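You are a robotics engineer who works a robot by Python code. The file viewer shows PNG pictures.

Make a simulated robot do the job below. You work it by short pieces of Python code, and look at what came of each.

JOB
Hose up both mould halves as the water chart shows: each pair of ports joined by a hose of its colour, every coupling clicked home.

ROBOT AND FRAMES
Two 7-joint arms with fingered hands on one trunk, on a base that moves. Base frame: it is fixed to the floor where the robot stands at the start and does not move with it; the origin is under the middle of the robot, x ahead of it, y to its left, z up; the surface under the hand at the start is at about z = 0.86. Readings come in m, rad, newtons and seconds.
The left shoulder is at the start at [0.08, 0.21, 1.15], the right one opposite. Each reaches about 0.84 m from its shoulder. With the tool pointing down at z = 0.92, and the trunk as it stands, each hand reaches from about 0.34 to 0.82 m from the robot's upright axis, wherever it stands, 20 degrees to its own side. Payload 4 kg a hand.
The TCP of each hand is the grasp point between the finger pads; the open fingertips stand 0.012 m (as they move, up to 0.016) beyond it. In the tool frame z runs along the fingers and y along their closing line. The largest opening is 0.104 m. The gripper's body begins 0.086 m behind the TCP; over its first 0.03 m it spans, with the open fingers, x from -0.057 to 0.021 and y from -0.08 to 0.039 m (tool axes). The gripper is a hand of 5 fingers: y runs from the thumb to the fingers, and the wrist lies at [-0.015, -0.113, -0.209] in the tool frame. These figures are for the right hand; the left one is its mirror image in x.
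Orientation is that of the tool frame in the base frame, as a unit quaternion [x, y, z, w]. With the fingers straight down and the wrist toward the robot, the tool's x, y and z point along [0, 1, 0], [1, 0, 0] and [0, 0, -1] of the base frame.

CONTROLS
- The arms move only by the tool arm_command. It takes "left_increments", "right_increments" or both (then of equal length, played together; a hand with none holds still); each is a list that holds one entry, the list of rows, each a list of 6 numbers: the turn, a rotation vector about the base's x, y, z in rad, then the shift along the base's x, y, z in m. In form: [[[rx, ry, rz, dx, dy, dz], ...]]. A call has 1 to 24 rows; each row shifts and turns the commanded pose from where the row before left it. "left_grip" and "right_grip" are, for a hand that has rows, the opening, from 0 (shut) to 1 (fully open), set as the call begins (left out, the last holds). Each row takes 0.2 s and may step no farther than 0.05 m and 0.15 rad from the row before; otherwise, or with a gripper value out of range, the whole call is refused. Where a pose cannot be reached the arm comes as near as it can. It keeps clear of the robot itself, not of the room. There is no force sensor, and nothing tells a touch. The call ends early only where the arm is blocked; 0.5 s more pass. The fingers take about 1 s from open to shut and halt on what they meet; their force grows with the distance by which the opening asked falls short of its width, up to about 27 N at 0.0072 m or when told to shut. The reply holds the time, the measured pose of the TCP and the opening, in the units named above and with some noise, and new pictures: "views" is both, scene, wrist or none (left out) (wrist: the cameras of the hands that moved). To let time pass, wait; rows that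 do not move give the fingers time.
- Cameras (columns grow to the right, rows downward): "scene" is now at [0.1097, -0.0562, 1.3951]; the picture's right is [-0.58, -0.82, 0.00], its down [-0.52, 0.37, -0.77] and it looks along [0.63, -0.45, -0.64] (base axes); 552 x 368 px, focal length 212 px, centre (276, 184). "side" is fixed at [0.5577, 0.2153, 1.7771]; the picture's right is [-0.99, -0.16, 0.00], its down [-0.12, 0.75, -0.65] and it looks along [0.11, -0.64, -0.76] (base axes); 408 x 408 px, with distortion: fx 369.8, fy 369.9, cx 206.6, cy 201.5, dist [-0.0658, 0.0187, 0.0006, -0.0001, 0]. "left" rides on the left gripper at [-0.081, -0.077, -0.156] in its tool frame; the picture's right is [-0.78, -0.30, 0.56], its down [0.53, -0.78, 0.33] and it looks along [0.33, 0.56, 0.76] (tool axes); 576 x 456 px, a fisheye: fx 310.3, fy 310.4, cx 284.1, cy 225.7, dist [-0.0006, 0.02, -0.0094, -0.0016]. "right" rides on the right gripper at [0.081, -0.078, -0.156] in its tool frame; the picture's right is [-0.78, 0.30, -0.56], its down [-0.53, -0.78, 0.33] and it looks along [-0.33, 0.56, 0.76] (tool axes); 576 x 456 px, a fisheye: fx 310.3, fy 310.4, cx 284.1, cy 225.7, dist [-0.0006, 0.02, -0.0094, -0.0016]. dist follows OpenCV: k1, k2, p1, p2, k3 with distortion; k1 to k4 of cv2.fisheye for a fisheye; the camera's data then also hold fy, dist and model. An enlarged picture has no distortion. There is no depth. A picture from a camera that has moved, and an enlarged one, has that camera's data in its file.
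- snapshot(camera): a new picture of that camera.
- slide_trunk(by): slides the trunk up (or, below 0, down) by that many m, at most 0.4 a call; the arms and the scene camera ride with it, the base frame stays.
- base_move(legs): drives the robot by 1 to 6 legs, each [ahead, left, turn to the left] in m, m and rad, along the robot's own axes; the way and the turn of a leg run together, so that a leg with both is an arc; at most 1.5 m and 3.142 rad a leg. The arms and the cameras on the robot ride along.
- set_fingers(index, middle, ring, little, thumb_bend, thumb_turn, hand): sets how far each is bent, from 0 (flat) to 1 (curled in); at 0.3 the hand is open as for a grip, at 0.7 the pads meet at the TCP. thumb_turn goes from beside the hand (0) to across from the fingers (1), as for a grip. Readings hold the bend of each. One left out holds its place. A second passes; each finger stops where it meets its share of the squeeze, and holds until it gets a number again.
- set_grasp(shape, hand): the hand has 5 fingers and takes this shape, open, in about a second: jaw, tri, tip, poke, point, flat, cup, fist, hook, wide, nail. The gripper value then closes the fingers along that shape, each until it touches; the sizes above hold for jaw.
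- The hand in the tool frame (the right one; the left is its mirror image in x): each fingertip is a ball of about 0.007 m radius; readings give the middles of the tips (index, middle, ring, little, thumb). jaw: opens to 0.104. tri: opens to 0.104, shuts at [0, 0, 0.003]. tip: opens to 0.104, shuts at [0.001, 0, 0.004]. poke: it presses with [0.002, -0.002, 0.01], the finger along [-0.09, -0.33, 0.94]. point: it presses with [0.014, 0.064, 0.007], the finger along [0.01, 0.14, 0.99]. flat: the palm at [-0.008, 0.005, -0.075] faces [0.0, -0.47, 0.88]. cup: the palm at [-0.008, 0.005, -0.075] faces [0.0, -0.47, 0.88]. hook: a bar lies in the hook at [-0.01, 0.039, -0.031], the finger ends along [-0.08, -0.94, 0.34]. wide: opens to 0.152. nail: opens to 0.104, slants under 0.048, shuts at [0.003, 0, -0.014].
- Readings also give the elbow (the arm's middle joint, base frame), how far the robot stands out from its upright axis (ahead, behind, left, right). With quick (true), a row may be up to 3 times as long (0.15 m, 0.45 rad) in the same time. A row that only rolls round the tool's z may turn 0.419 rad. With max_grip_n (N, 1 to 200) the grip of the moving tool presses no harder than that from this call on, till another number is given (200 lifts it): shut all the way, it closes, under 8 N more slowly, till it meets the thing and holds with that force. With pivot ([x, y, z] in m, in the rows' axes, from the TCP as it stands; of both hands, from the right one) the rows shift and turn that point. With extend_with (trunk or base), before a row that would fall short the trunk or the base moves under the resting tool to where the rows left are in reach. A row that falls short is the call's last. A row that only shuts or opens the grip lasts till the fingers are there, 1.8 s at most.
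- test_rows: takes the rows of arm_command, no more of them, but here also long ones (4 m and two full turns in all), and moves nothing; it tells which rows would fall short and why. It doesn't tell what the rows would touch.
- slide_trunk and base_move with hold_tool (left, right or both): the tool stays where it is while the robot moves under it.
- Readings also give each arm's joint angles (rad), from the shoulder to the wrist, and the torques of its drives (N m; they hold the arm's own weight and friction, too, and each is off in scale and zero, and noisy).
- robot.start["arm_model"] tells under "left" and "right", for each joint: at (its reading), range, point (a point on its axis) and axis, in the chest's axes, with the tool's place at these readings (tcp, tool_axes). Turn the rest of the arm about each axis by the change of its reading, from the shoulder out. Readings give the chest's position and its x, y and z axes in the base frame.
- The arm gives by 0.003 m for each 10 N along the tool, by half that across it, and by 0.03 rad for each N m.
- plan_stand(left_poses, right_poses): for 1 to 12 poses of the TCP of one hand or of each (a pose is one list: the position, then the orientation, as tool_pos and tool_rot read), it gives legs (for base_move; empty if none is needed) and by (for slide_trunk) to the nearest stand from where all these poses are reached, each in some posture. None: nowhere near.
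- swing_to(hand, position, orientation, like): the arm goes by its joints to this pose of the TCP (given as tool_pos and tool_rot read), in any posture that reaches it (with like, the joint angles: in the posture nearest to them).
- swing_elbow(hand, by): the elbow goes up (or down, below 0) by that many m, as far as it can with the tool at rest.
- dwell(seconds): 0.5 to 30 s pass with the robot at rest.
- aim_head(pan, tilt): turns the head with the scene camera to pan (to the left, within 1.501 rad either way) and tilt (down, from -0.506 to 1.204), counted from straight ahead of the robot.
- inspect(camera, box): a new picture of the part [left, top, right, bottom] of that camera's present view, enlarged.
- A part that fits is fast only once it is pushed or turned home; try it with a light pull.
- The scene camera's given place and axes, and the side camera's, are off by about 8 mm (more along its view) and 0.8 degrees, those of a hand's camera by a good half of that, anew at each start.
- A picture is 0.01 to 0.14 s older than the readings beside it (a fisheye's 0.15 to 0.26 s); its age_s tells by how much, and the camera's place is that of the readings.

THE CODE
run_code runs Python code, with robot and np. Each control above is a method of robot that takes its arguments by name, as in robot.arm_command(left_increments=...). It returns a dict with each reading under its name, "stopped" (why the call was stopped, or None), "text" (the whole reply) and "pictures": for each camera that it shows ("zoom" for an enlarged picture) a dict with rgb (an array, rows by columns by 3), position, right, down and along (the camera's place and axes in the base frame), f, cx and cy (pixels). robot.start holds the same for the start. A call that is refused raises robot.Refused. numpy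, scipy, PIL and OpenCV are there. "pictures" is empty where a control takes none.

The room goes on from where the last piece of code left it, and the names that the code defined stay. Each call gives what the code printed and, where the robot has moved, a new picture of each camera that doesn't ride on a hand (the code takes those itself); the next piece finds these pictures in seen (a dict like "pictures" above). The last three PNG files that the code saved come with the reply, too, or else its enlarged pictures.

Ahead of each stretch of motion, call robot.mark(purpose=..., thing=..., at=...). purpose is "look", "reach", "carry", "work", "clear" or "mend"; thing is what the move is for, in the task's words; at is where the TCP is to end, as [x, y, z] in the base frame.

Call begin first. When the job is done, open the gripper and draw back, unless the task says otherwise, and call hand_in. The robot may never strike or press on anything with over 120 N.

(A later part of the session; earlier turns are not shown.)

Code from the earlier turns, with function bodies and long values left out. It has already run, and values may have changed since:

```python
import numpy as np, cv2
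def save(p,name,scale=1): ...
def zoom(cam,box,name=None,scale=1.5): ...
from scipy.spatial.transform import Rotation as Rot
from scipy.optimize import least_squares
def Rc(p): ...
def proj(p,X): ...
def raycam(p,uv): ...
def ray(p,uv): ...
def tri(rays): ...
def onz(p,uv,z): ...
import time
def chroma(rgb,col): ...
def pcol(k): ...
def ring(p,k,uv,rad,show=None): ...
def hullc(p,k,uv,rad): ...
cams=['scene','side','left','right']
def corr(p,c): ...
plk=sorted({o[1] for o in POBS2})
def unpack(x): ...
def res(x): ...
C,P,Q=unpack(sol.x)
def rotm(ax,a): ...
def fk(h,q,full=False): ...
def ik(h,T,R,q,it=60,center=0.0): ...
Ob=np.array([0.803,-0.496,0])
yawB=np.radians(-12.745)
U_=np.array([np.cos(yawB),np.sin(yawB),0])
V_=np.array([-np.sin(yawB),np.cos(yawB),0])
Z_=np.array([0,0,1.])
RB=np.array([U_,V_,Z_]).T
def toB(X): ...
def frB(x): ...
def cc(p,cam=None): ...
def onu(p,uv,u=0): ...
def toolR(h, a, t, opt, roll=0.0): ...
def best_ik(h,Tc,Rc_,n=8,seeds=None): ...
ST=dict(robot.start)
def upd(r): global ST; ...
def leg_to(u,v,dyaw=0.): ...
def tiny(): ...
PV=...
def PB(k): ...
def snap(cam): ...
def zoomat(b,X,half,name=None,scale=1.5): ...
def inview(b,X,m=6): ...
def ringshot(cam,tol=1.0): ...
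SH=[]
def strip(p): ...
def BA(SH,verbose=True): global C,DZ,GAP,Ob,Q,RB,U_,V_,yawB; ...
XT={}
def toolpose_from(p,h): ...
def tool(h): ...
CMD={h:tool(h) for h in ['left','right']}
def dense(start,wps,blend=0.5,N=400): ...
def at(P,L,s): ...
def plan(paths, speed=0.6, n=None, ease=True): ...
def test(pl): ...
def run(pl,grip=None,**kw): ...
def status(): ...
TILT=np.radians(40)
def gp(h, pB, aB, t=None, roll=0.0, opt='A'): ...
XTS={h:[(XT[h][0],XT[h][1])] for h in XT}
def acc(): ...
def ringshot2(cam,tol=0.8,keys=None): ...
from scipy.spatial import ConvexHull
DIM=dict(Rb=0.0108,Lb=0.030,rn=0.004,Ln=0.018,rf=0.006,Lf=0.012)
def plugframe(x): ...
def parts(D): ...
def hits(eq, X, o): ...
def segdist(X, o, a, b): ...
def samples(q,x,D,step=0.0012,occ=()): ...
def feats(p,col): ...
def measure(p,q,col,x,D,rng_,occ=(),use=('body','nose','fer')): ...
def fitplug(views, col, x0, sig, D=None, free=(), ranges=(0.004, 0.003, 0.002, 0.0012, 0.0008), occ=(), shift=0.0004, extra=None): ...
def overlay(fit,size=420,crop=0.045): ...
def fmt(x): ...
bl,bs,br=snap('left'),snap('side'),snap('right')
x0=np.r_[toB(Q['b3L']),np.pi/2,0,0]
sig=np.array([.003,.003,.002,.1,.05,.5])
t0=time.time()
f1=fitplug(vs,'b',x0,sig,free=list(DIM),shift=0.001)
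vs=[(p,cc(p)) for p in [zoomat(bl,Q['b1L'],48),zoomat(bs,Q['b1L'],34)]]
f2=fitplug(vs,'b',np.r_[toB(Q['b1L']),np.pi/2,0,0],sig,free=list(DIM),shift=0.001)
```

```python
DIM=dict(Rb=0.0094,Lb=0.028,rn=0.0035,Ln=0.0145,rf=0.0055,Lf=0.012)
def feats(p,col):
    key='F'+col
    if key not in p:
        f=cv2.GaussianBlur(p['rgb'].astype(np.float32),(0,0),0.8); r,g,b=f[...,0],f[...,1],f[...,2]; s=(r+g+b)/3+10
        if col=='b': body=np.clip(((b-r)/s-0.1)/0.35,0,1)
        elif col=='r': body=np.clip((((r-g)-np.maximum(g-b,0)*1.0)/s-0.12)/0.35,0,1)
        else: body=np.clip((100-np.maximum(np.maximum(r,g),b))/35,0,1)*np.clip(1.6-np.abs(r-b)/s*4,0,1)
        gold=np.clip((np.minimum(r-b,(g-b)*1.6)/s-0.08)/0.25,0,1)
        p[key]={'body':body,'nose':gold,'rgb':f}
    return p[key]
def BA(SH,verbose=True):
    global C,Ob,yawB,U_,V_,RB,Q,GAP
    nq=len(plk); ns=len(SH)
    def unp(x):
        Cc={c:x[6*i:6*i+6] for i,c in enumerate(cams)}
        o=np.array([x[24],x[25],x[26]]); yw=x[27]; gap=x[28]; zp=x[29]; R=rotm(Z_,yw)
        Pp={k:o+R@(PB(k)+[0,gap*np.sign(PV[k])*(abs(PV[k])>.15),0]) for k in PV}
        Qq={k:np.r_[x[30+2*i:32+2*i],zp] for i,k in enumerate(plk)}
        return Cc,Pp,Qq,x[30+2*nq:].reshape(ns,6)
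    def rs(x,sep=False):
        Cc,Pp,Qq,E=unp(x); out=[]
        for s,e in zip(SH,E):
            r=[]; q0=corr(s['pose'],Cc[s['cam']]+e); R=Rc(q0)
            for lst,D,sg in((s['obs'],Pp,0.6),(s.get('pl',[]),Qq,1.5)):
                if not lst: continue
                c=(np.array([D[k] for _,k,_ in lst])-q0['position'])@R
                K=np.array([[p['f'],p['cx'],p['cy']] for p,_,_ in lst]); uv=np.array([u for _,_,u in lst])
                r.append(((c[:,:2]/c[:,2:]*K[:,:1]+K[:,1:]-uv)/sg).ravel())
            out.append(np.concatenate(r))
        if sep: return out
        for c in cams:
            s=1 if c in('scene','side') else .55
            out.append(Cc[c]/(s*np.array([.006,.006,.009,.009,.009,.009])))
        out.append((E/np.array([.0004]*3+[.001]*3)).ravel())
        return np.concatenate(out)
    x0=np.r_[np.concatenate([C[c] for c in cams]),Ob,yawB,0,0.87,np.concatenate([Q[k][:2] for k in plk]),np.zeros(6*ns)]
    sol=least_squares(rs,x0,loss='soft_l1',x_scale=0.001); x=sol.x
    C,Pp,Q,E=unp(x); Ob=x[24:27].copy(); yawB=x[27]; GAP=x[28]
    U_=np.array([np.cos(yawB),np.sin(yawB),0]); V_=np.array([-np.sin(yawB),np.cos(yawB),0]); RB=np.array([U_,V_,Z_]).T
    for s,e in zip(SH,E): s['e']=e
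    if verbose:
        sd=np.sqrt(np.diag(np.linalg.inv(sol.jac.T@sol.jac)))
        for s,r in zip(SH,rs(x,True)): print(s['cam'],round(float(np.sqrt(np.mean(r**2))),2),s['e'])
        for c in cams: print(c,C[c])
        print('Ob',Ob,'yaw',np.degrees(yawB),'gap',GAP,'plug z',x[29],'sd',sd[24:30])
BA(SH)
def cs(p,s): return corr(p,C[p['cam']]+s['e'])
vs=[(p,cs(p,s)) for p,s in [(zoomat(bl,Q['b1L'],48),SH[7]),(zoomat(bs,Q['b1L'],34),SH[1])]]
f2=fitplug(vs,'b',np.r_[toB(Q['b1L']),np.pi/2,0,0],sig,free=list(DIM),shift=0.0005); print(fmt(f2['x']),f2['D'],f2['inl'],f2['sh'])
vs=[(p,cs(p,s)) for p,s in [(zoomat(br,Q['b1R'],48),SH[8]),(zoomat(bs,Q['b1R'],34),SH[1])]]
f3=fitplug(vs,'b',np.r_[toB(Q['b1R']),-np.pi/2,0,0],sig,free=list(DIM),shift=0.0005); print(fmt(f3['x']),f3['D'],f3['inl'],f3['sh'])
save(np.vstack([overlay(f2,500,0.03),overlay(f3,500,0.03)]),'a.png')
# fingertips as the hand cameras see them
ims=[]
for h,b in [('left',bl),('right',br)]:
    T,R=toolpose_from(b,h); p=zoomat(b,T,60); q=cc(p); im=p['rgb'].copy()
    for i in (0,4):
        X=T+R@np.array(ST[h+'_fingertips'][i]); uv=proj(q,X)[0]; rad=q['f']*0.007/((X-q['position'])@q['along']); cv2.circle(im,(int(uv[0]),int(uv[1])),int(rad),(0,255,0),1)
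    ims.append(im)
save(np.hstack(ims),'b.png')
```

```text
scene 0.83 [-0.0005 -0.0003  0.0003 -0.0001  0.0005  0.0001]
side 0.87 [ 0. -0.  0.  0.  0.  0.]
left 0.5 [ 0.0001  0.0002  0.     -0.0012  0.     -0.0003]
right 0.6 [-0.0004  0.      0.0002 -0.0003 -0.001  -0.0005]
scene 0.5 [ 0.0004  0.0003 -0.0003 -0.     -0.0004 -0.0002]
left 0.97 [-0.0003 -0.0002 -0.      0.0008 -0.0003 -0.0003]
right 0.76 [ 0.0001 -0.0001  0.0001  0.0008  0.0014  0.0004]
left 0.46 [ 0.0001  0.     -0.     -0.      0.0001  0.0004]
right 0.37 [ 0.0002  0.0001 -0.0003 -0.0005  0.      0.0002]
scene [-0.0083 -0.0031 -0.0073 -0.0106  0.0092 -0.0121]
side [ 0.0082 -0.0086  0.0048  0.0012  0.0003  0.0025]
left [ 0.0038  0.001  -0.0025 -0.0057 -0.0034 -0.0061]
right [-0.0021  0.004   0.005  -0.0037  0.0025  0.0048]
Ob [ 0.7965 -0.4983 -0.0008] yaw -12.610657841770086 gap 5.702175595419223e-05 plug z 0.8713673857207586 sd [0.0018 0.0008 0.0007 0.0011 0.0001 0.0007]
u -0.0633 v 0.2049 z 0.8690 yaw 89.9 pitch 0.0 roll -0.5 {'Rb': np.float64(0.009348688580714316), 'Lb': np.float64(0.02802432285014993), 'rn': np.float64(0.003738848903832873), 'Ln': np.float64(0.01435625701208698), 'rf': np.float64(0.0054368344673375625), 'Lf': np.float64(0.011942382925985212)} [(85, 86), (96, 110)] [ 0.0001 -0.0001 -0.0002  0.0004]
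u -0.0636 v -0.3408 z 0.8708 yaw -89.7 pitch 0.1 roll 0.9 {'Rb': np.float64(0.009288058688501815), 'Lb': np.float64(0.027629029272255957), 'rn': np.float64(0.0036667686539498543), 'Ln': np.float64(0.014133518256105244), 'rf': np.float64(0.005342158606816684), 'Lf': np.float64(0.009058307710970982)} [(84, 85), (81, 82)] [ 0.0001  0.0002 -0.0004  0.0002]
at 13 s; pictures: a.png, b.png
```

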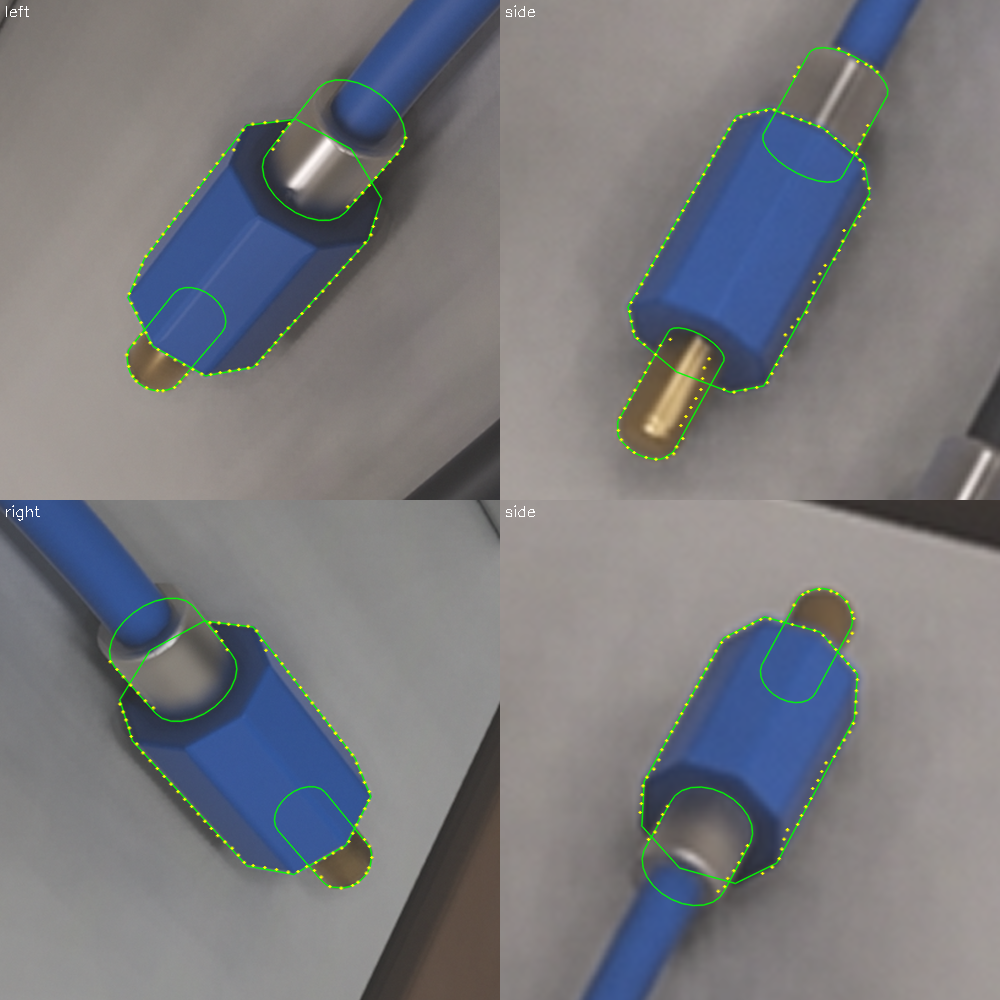

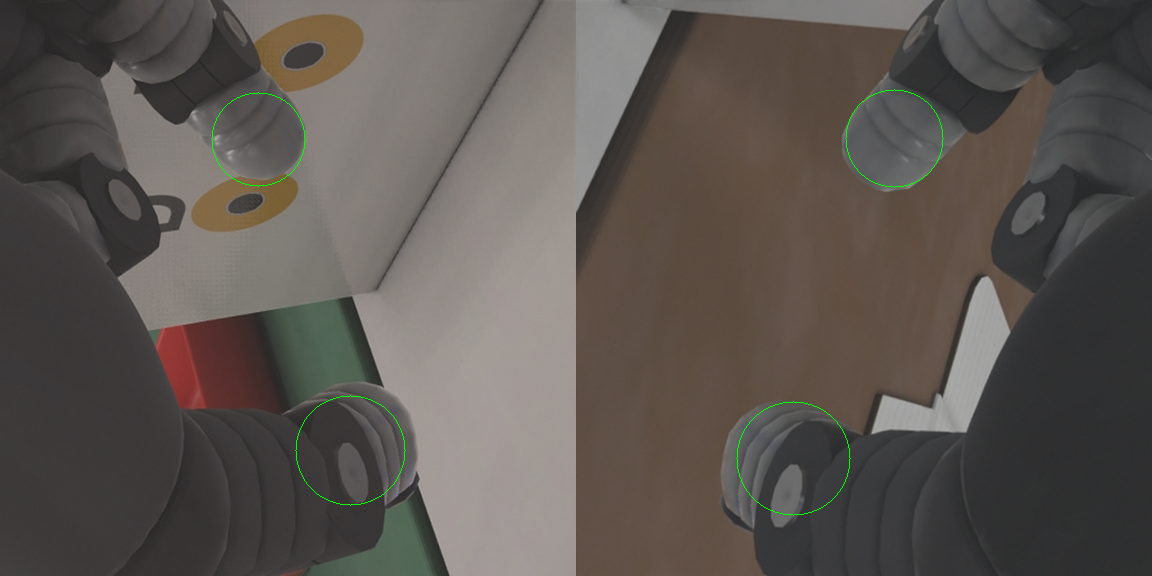

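```python
DIM=dict(Rb=0.0093,Lb=0.028,rn=0.00375,Ln=0.0143,rf=0.0054,Lf=0.012)
CT=np.array([0,0,0.0038]); BACK=0.003
def sync():
    for h in CMD: CMD[h]=tool(h)
def axis(x): return np.array([np.cos(x[3])*np.cos(x[4]),np.sin(x[3])*np.cos(x[4]),np.sin(x[4])])
def pinchB(h):
    T,R=tool(h); ft=np.array(ST[h+'_fingertips']); return toB(T+R@ft[0]),toB(T+R@ft[4])
sync()
xL,xR=f2['x'].copy(),f3['x'].copy(); xL[2]=0.8695; xR[2]=0.8705
def pickposes(h,x,dz=0.001,roll=0.,t=None):
    a=axis(x); a[2]=0; p=x[:3]-a*BACK+[0,0,dz]
    return [gp(h,p+[0,0,0.025],a,t,roll),gp(h,p,a,t,roll)]
pl=plan({'left':pickposes('left',xL),'right':pickposes('right',xR)},speed=0.3)
print(len(pl['left'][0]))
r=run(pl); status(); acc()
for h,x in [('left',xL),('right',xR)]: print(h,[((p-x[:3])*1000).round(1) for p in pinchB(h)])
ims=[]
for h in ['left','right']:
    b=snap(h); T,R=toolpose_from(b,h); ims.append(zoomat(b,T,70)['rgb'])
save(np.hstack(ims),'a.png')
bs=snap('side'); save(np.hstack([zoomat(bs,frB(xL[:3]),34)['rgb'],zoomat(bs,frB(xR[:3]),34)['rgb']]),'b.png',1.4)
```

```text
9
left tcp [-0.0649  0.1989  0.8742] err mm [-1.6 -0.5  0.8] rot err deg [ 0.02 -0.12 -0.24] w 0.0318 elbow [-0.33  0.3   1.18] q [ 0.22  1.22 -1.94  1.02  0.48 -1.31  1.04]
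right tcp [-0.063  -0.3352  0.8741] err mm [ 0.7  0.2 -0.3] rot err deg [-0.24 -0.29  0.29] w 0.0311 elbow [-0.45 -0.36  1.08] q [ 0.68  0.85 -1.39  1.13 -0.08 -1.13  0.49]
left [array([22.4, -2.9,  1.2]), array([-26.3,  -4.3,   3.1])]
right [array([24. ,  3.1,  0.3]), array([-23.9,   3.6,   1.4])]
at 15 s; pictures: scene, side, a.png, b.png
```

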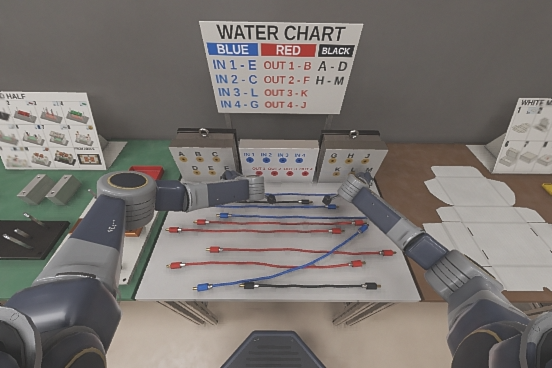

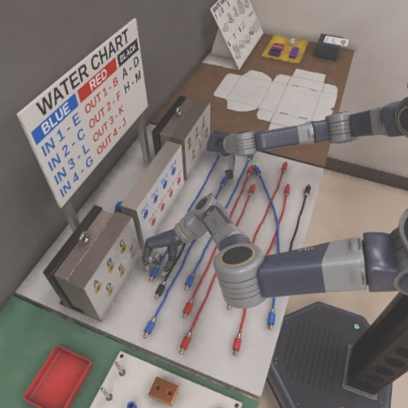

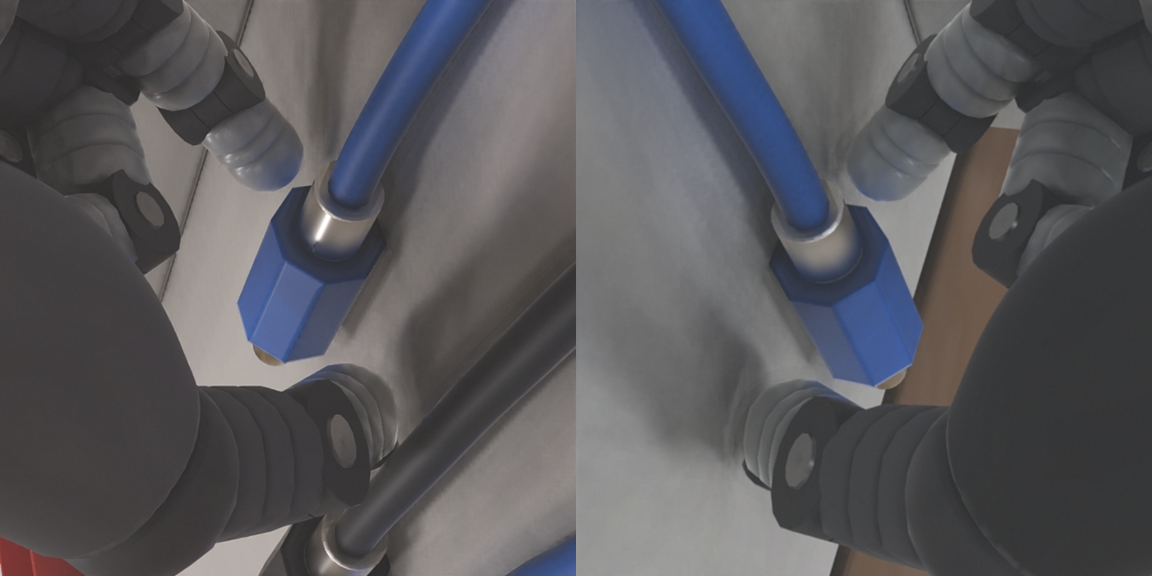

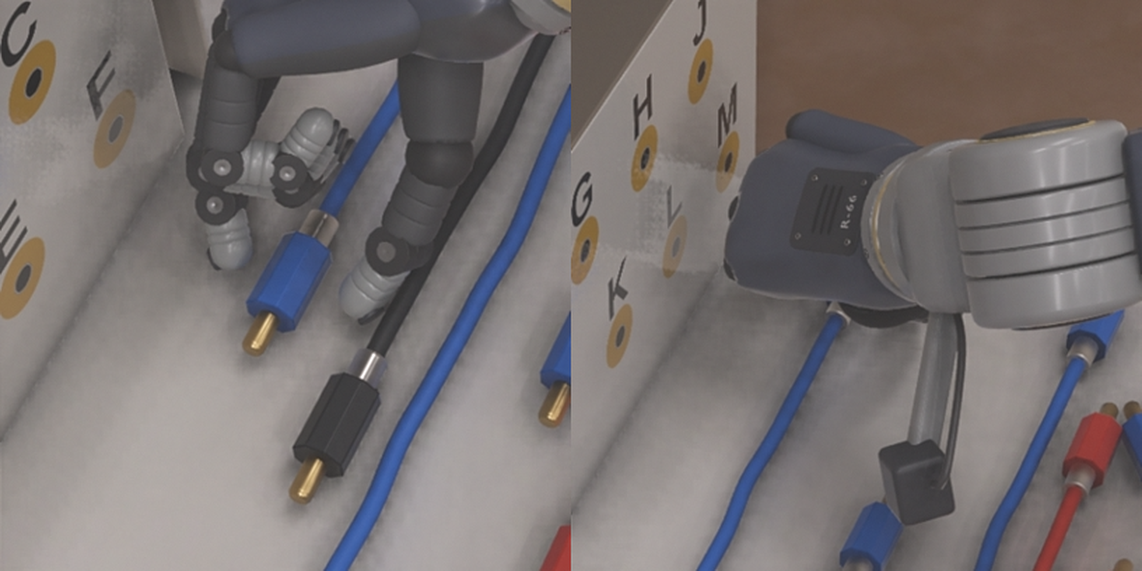

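```python
def fingers(h,T=None,R=None):
    if T is None: T,R=tool(h)
    ft=np.array(ST[h+'_fingertips']); m=1 if h=='right' else -1
    W=lambda p:T+R@np.array(p)
    it,tt=ft[0],ft[4]
    return [(W(it),W(it+[0.002*m,0.006,-0.02]),0.0078),(W(it+[0.002*m,0.006,-0.02]),W([0.008*m,0.036,-0.035]),0.009),
            (W(tt+[0,0,0.001]),W(tt+[0.002*m,-0.008,-0.022]),0.0092),(W(tt+[0.002*m,-0.008,-0.022]),W([0.005*m,-0.036,-0.055]),0.011)]
res_={}
for h,x,fp in [('left',xL,f2),('right',xR,f3)]:
    b=snap(h); T,R=toolpose_from(b,h); p=zoomat(b,frB(x[:3]),50)
    vs=[(p,cc(p)),(fp['views'][0][0],cc(fp['views'][0][0]))]
    f=fitplug(vs,'b',x,sig,shift=0.0003); res_[h]=f; print(h,fmt(f['x']),f['sd'][:3],f['inl'],f['sh'])
    print([((q_-f['x'][:3])*1000).round(1) for q_ in pinchB(h)])
    f=fitplug(vs[:1],'b',x,sig,shift=0.00001); print(' single',fmt(f['x']),f['sd'][:3])
p=zoomat(snap('side'),frB(xL[:3]),24); q=cc(p); im=p['rgb'].copy()
for X in pinchB('left'):
    X=frB(X); uv=proj(q,X)[0]; cv2.circle(im,(int(uv[0]),int(uv[1])),int(q['f']*0.007/((X-q['position'])@q['along'])),(0,255,0),1)
save(im,'a.png',2)
```

```text
left u -0.0635 v 0.2039 z 0.8693 yaw 89.9 pitch -0.1 roll -0.5 [0.0002 0.0004 0.0003] [(69, 69), (85, 86)] [ 0.0003 -0.0002 -0.0003  0.0002]
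[array([22.6, -1.8,  1.4]), array([-26.1,  -3.2,   3.3])]
 single u -0.0635 v 0.2034 z 0.8690 yaw 89.9 pitch -0.1 roll -0.3 [0.0003 0.0007 0.0003]
right u -0.0631 v -0.3423 z 0.8698 yaw -89.3 pitch -0.2 roll 0.7 [0.0002 0.0003 0.0003] [(75, 76), (89, 90)] [ 0.0001  0.0003 -0.0001 -0.0003]
[array([23.4,  4.6,  1.1]), array([-24.5,   5.1,   2.2])]
 single u -0.0630 v -0.3433 z 0.8696 yaw -89.4 pitch -0.1 roll 0.1 [0.0002 0.0004 0.0002]
at 15 s; pictures: a.png
```

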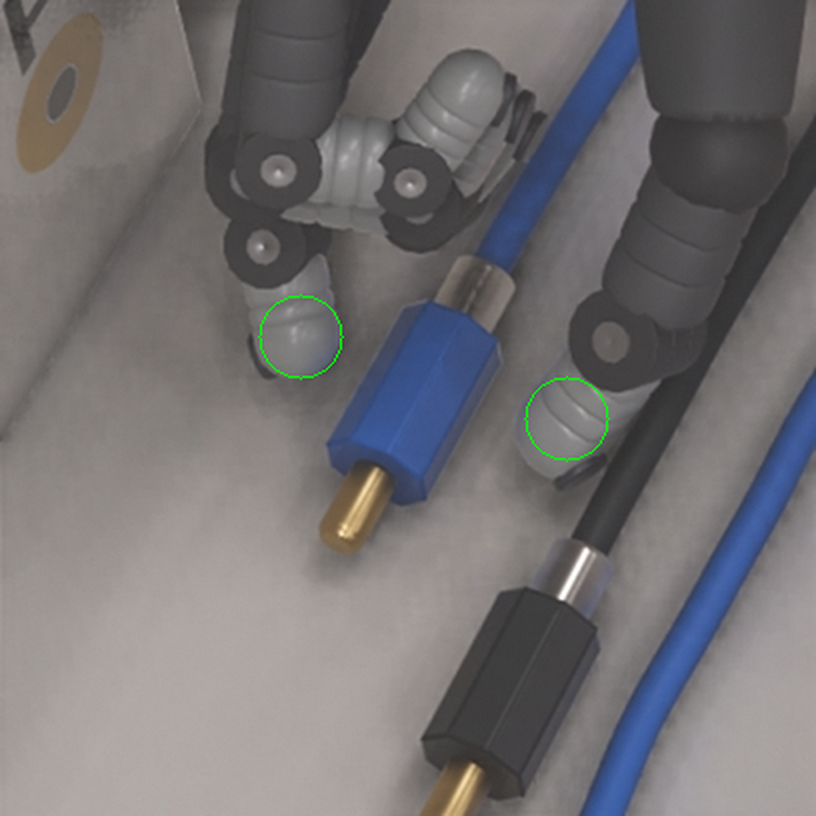

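```python
def nudge(d,n=1,grip=None,rot=None,**kw):
    # d: {hand: shift in bench axes}
    paths={}
    for h in d:
        T,R=CMD[h]; dR=np.eye(3) if not rot or h not in rot else Rot.from_rotvec(RB@rot[h]).as_matrix()
        paths[h]=[(T+RB@np.array(d[h],float),dR@R)]
    return run(plan(paths,n=n,ease=False),grip=grip,**kw)
nudge({'left':[0.0015,-0.001,-0.0013],'right':[0.0004,-0.001,-0.0007]})
status()
r=nudge({'left':[0,0,0],'right':[0,0,0]},grip={'left':0,'right':0}); status()
print(ST['left_fingertips'][0],ST['left_fingertips'][4],ST['right_fingertips'][0],ST['right_fingertips'][4],ST['time_s'])
def inhand(h,col,x0,sg=None,others=(),half=48,ranges=(0.004,0.003,0.002,0.0012,0.0008)):
    b=snap(h); T,R=toolpose_from(b,h); p=zoomat(b,frB(x0[:3]),half); vs=[(p,cc(p))]; shf=[1e-5]
    for o in others:
        p=zoomat(snap(o),frB(x0[:3]),{'side':34,'scene':46}.get(o,48)); vs.append((p,cc(p))); shf.append(0.0008)
    f=fitplug(vs,col,x0,sig if sg is None else sg,occ=fingers(h,T,R),shift=shf,ranges=ranges)
    c,Rp=plugframe(f['x']); f['ct']=R.T@(c-T); f['Rt']=R.T@Rp; f['T']=T; f['R']=R
    return f
G={}
for h in ['left','right']:
    f=inhand(h,'b',res_[h]['x']); G[h]=f; print(h,fmt(f['x']),f['inl'],'in tool',f['ct'],f['Rt'][:,0]); print([((q_-f['x'][:3])*1000).round(1) for q_ in pinchB(h)])
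save(np.hstack([overlay(G['left'],520,0.03),overlay(G['right'],520,0.03)]),'a.png')
```

```text
left tcp [-0.0637  0.1989  0.8721] err mm [-1.9  0.4 -0.1] rot err deg [ 0.03 -0.08 -0.29] w 0.0318 elbow [-0.33  0.3   1.18] q [ 0.21  1.22 -1.94  1.01  0.48 -1.3   1.04]
right tcp [-0.0631 -0.3363  0.8734] err mm [ 0.2  0.  -0.3] rot err deg [-0.21 -0.42  0.24] w 0.0312 elbow [-0.45 -0.36  1.08] q [ 0.67  0.85 -1.39  1.12 -0.08 -1.13  0.49]
left tcp [-0.0635  0.1986  0.8722] err mm [-1.7  0.1  0.1] rot err deg [ 0.04 -0.08 -0.28] w 0.0102 elbow [-0.33  0.3   1.18] q [ 0.21  1.22 -1.94  1.01  0.48 -1.3   1.04]
right tcp [-0.0633 -0.3365  0.8732] err mm [-0.  -0.1 -0.5] rot err deg [-0.22 -0.42  0.24] w 0.0088 elbow [-0.45 -0.36  1.08] q [ 0.67  0.85 -1.39  1.13 -0.08 -1.13  0.49]
[-0.0019, 0.0114, 0.0041] [0.0011, -0.0157, 0.0013] [0.0013, 0.0116, 0.0041] [0.0003, -0.0144, 0.003] 17.3
left u -0.0629 v 0.2037 z 0.8686 yaw 86.2 pitch -0.3 roll -10.8 [(29, 29)] in tool [0.0016 0.0005 0.006 ] [0.7612 0.0591 0.6459]
[array([10.8, -4. , -0.8]), array([-16.3,  -3.3,   3.2])]
right u -0.0658 v -0.3421 z 0.8707 yaw -89.0 pitch 0.1 roll -1.2 [(40, 40)] in tool [-0.0027 -0.0026  0.0055] [-0.765   0.0077  0.644 ]
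[array([14.1,  4.1, -1.5]), array([-11.9,   3.8,  -0.2])]
at 17 s; pictures: scene, side, a.png
```

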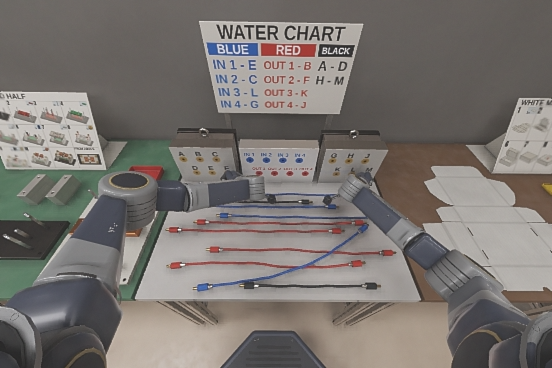

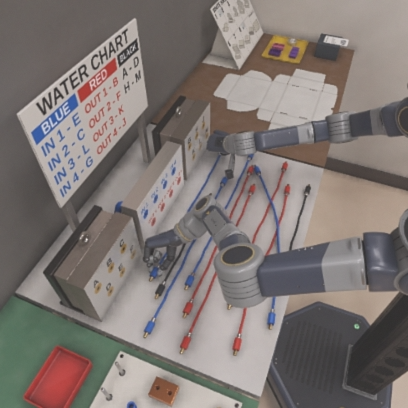

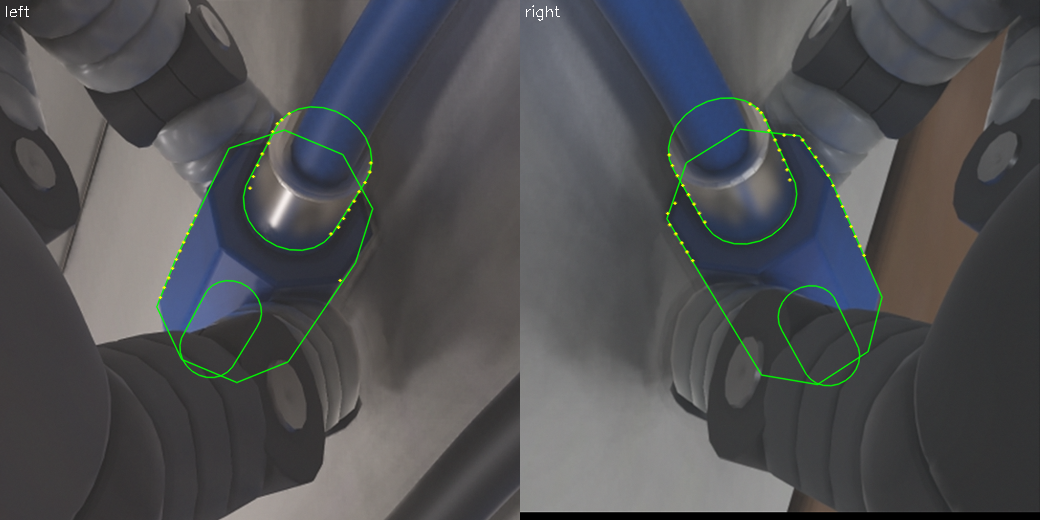

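```python
def gam(im,g=0.55): return (255*(im/255.)**g*1.1).clip(0,255).astype(np.uint8)
p=zoomat(snap('side'),frB(xL[:3]),24); save(p,'a.png',2)
save(np.hstack([gam(G['left']['views'][0][0]['rgb']),gam(G['right']['views'][0][0]['rgb'])]),'b.png',1.3)
b=snap('scene'); save(np.hstack([zoomat(b,frB(xL[:3]),30)['rgb'],zoomat(b,frB(xR[:3]),30)['rgb']]),'c.png',1.3)
print(ST['left_bend'],ST['right_bend'])
```

```text
[0.66, 0.96, 0.98, 0.99, 0.64, 1.0] [0.66, 0.96, 0.98, 1.0, 0.65, 1.0]
at 17 s; pictures: a.png, b.png, c.png
```

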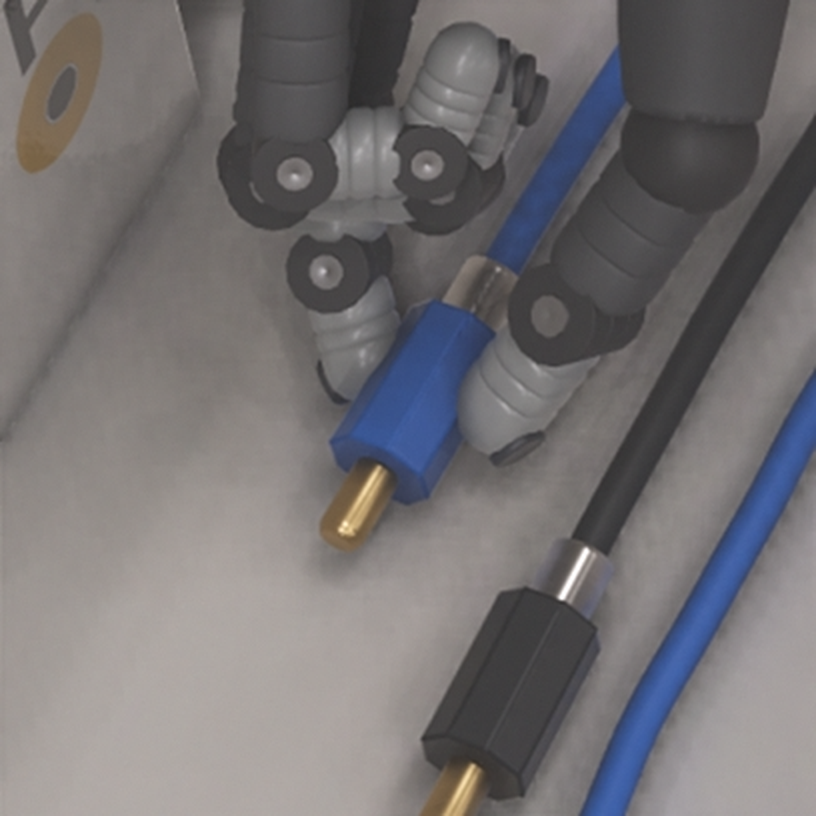

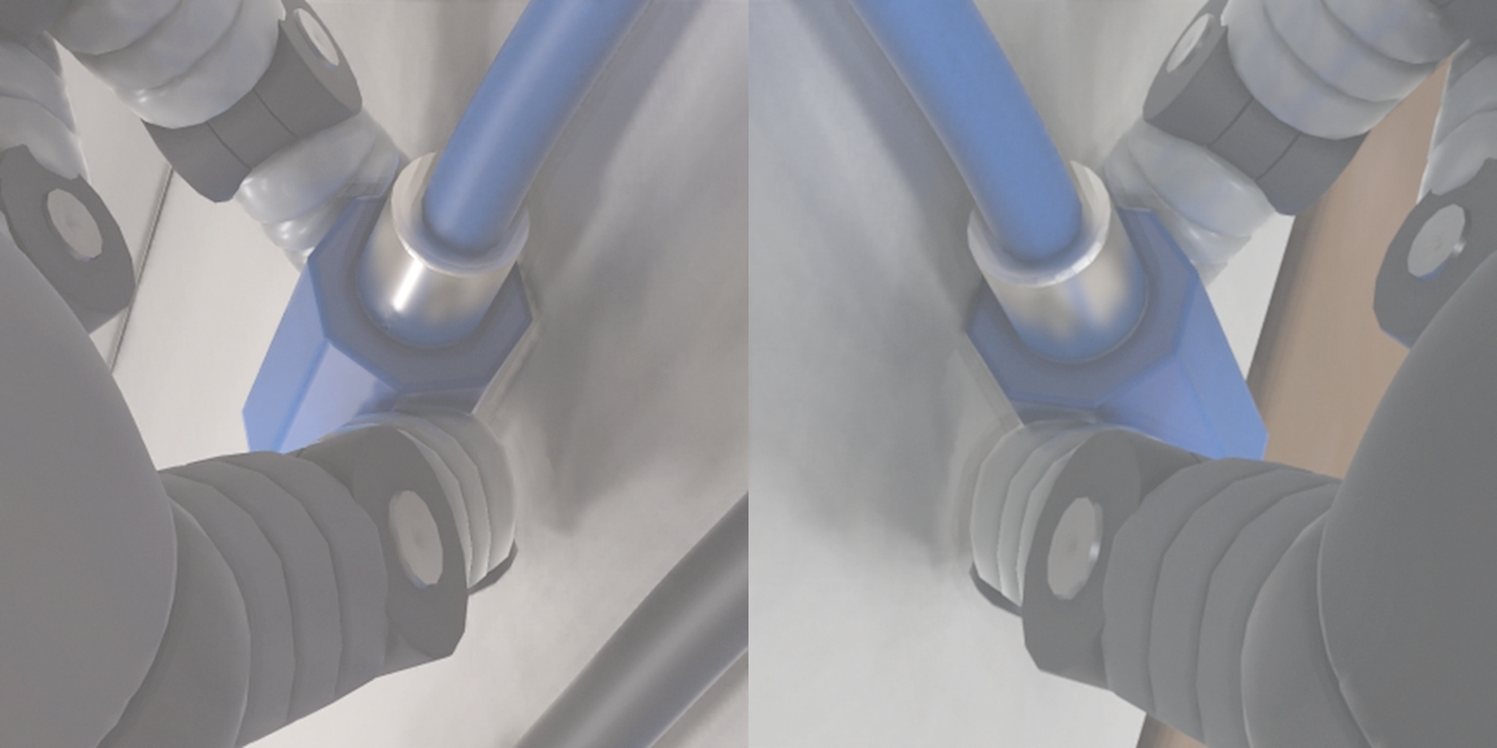

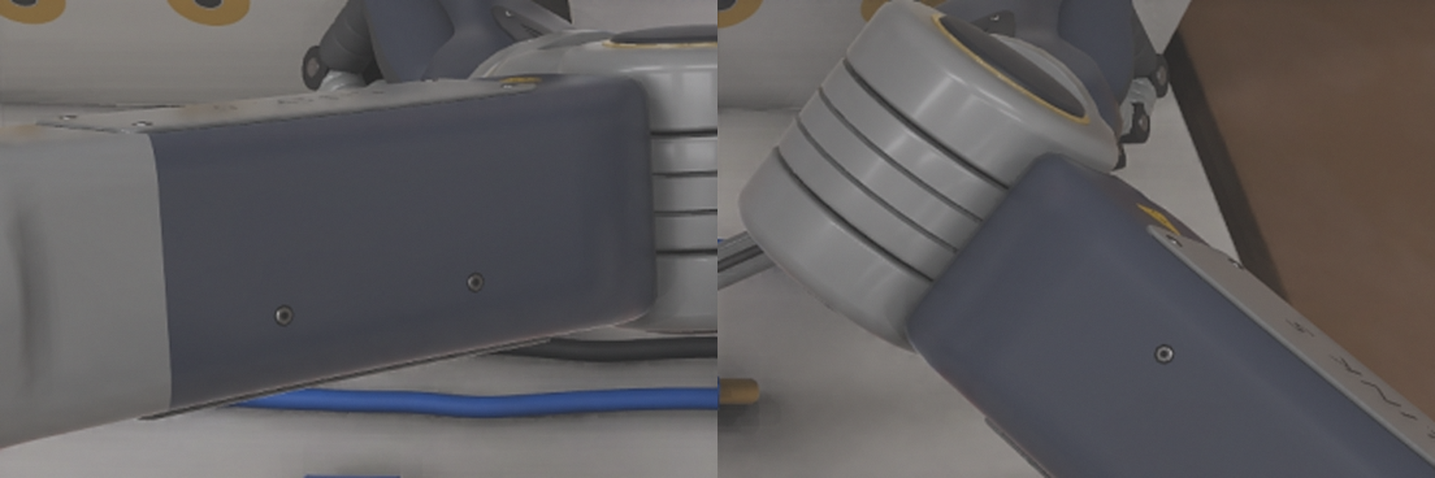

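```python
NOM={'left':dict(ct=np.array([0.002,-0.001,0.0058]),at=np.array([np.cos(TILT),0,np.sin(TILT)])),'right':dict(ct=np.array([-0.002,-0.001,0.0058]),at=np.array([-np.cos(TILT),0,np.sin(TILT)]))}
HELD={h:dict(NOM[h]) for h in NOM}
def goal(h,cB,yaw=0.,roll=0.,pitch=0.,held=None):
    # tool pose that puts the held plug's centre at cB with its nose at this yaw/pitch (deg); roll>0 leans the hand outward
    H=held or HELD[h]; y,pt=np.radians(yaw),np.radians(pitch); a=RB@np.array([np.cos(y)*np.cos(pt),np.sin(y)*np.cos(pt),np.sin(pt)])
    R=toolR(h,a,TILT,'A',np.radians(roll)*(1 if h=='right' else -1)); a0=R@H['at']; w=np.cross(a0,a)
    if np.linalg.norm(w)>1e-9: R=rotm(w,np.arctan2(np.linalg.norm(w),a0@a))@R
    return frB(cB)-R@H['ct'],R
print((goal('right',[0,0,0],0,20)[1]@[0,0,-1])@RB)
pl=plan({'left':[goal('left',[-0.07,0.195,0.92],90),goal('left',[-0.16,0.09,1.01],50),goal('left',[-0.18,-0.01,1.07],5)],
         'right':[goal('right',[-0.07,-0.335,0.92],-90),goal('right',[-0.16,-0.33,1.0],-50),goal('right',[-0.18,-0.29,1.03],-5)]},speed=0.6)
print(len(pl['left'][0])); r=test(pl); print(r['text'])
if 'every row' in r['text']:
    robot.mark(purpose='carry',thing='blue hose to IN 3 and L',at=frB([-0.04,-0.287,0.92]).tolist())
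    run(pl); status()
    save(snap('left'),'left.png',1.3); save(snap('right'),'right.png',1.3); zoom('side',[110,70,330,290],'a.png',2)
```

```text
[-0.6428 -0.262   0.7198]
21
every row is in reach
left fingertips at the last pose, as now bent (base frame): [[0.613, -0.48, 1.07], [0.587, -0.461, 1.119], [0.594, -0.459, 1.135], [0.599, -0.459, 1.147], [0.617, -0.454, 1.072]]
right fingertips at the last pose, as now bent (base frame): [[0.558, -0.729, 1.028], [0.526, -0.735, 1.077], [0.532, -0.74, 1.094], [0.536, -0.741, 1.105], [0.55, -0.753, 1.03]]
left tcp [-0.1866 -0.0089  1.0727] err mm [-1.4  2.6 -0.5] rot err deg [-0.14 -0.02 -0.1 ] w 0.0103 elbow [-0.36  0.37  1.35] q [ 0.48  1.78 -1.88  1.91  0.74 -0.6   0.29]
right tcp [-0.1845 -0.2908  1.0331] err mm [ 0.7 -2.2 -0. ] rot err deg [ 0.12 -0.31 -0.14] w 0.0089 elbow [-0.6  -0.49  1.21] q [ 1.49  1.31 -1.66  1.76  1.88 -0.77 -1.7 ]
at 23 s; pictures: scene, side, left.png, right.png, a.png
```

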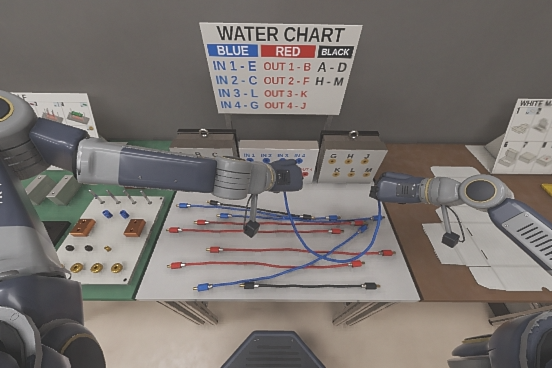

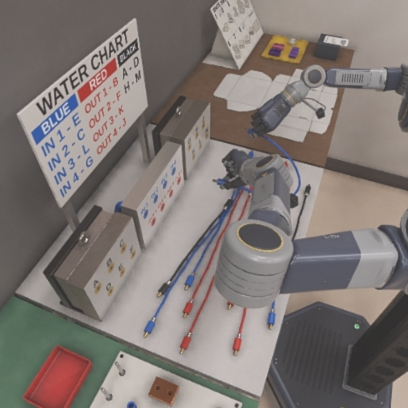

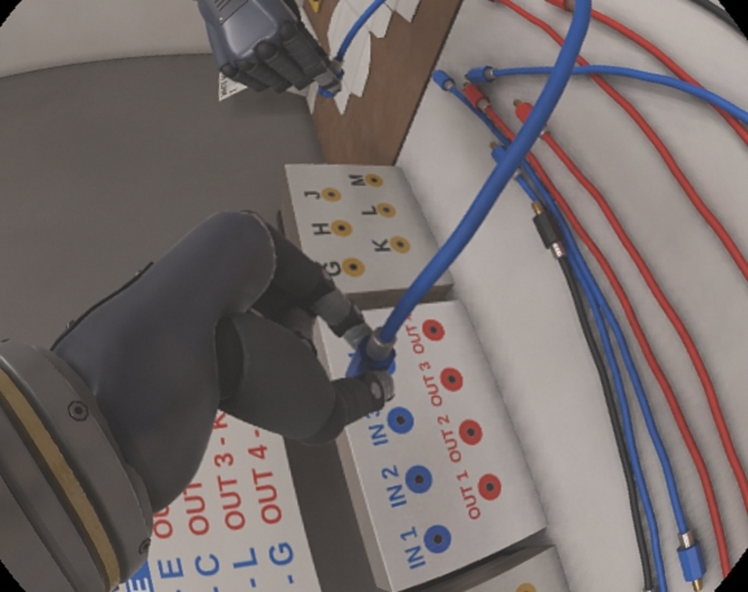

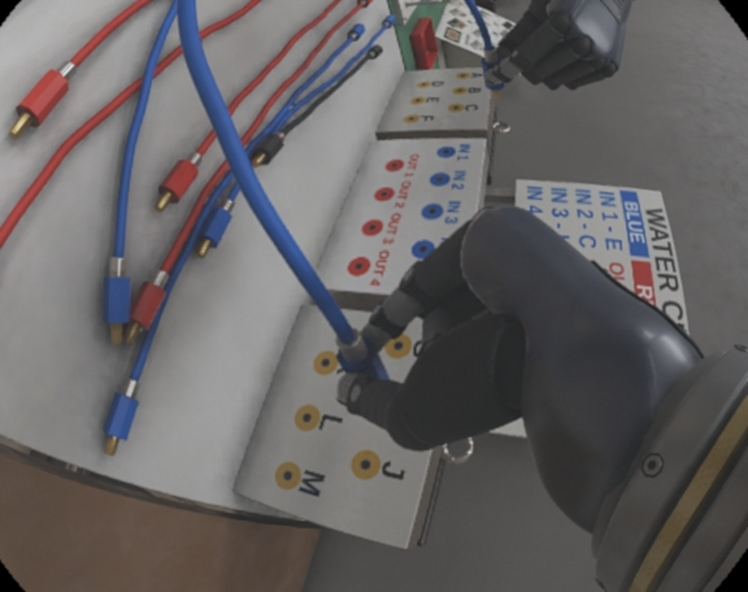

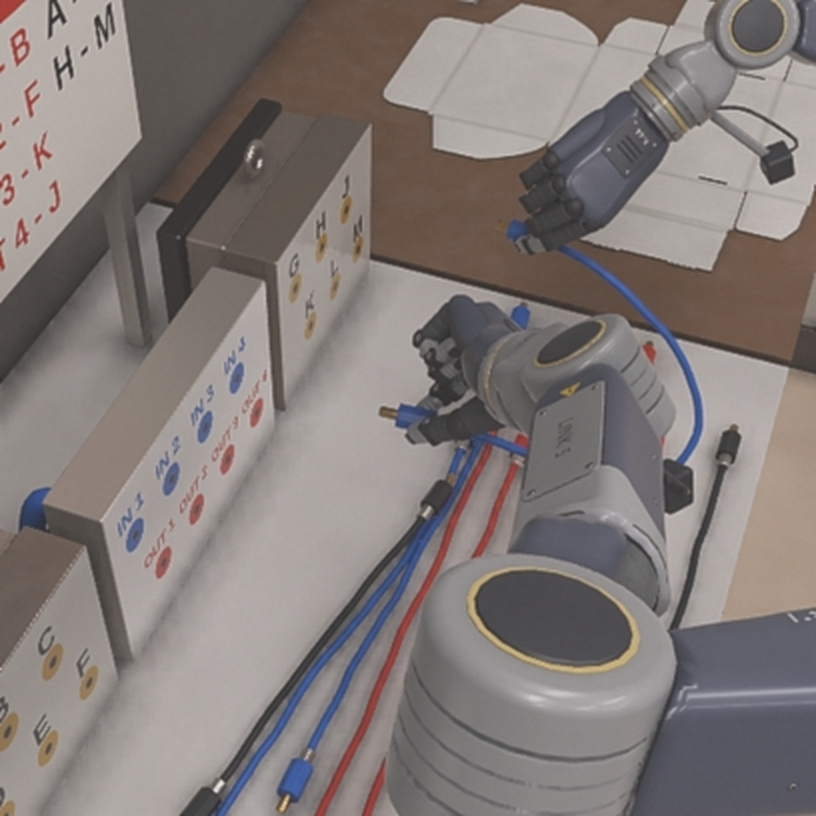

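```python
def feats(p,col):
    key='F'+col
    if key not in p:
        f=cv2.GaussianBlur(p['rgb'].astype(np.float32),(0,0),1.0); r,g,b=f[...,0],f[...,1],f[...,2]; s=(r+g+b)/3+5
        if col=='b': body=np.clip(((b-r)/s-0.07)/0.25,0,1)
        elif col=='r': body=np.clip((((r-g)-np.maximum(g-b,0)*1.0)/s-0.08)/0.25,0,1)
        else: body=np.clip((100-np.maximum(np.maximum(r,g),b))/35,0,1)*np.clip(1.6-np.abs(r-b)/s*4,0,1)
        gold=np.clip((np.minimum(r-b,(g-b)*1.6)/s-0.08)/0.25,0,1)
        p[key]={'body':body,'nose':gold,'rgb':np.log(f+12)*90}
    return p[key]
def fingers(h,T=None,R=None):
    if T is None: T,R=tool(h)
    ft=np.array(ST[h+'_fingertips']); m=1 if h=='right' else -1
    W=lambda p:T+R@np.array(p)
    it,tt=ft[0],ft[4]
    return [(W(it),W(it+[0.002*m,0.008,-0.016]),0.0045),(W(it+[0.002*m,0.008,-0.016]),W([0.008*m,0.036,-0.035]),0.008),
            (W(tt+[0,0,0.001]),W(tt+[0.002*m,-0.008,-0.022]),0.0075),(W(tt+[0.002*m,-0.008,-0.022]),W([0.005*m,-0.036,-0.055]),0.010)]
def predx(h,H=None):
    H=H or HELD[h]; T,R=tool(h); a=(R@H['at'])@RB; x=np.r_[toB(T+R@H['ct']),np.arctan2(a[1],a[0]),np.arcsin(a[2]),0]
    ly=(R@H.get('lt',np.array([0,1.,0])))@RB; l=np.array([-np.sin(x[3]),np.cos(x[3]),0]); w=np.cross(a,l); x[5]=(np.arctan2(ly@w,ly@l)+np.pi/8)%(np.pi/4)-np.pi/8
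    return x
sgh=np.array([.003,.003,.003,.15,.15,.3])
ims=[]
for h,o in [('left','right'),('right','left')]:
    f=inhand(h,'b',predx(h),sgh,others=[o,'side']); G[h]=f; print(h,fmt(f['x']),f['inl'],'in tool',f['ct'],f['Rt'][:,0],f['sh']); ims.append(overlay(f,430,0.035))
save(np.vstack(ims),'a.png')
p=zoom('scene',[225,165,420,295],'b.png',2); p['cam']='scene'; PSC=p
p=zoom('side',[215,110,325,220],'c.png',2); p['cam']='side'; PSD=p
```

```text
left u -0.1792 v -0.0092 z 1.0677 yaw 6.6 pitch 2.4 roll 1.5 [(36, 41), (89, 91), (66, 69)] in tool [0.0024 0.001  0.0085] [ 0.7922 -0.0288  0.6095] [ 0.      0.      0.0013  0.0023  0.0021 -0.0013]
right u -0.1784 v -0.2934 z 1.0293 yaw -7.5 pitch 2.8 roll -2.3 [(47, 47), (71, 72), (52, 57)] in tool [-0.0024 -0.0021  0.007 ] [-0.7927 -0.0412  0.6082] [0.     0.     0.0026 0.0006 0.0007 0.0026]
at 23 s; pictures: a.png, b.png, c.png
```

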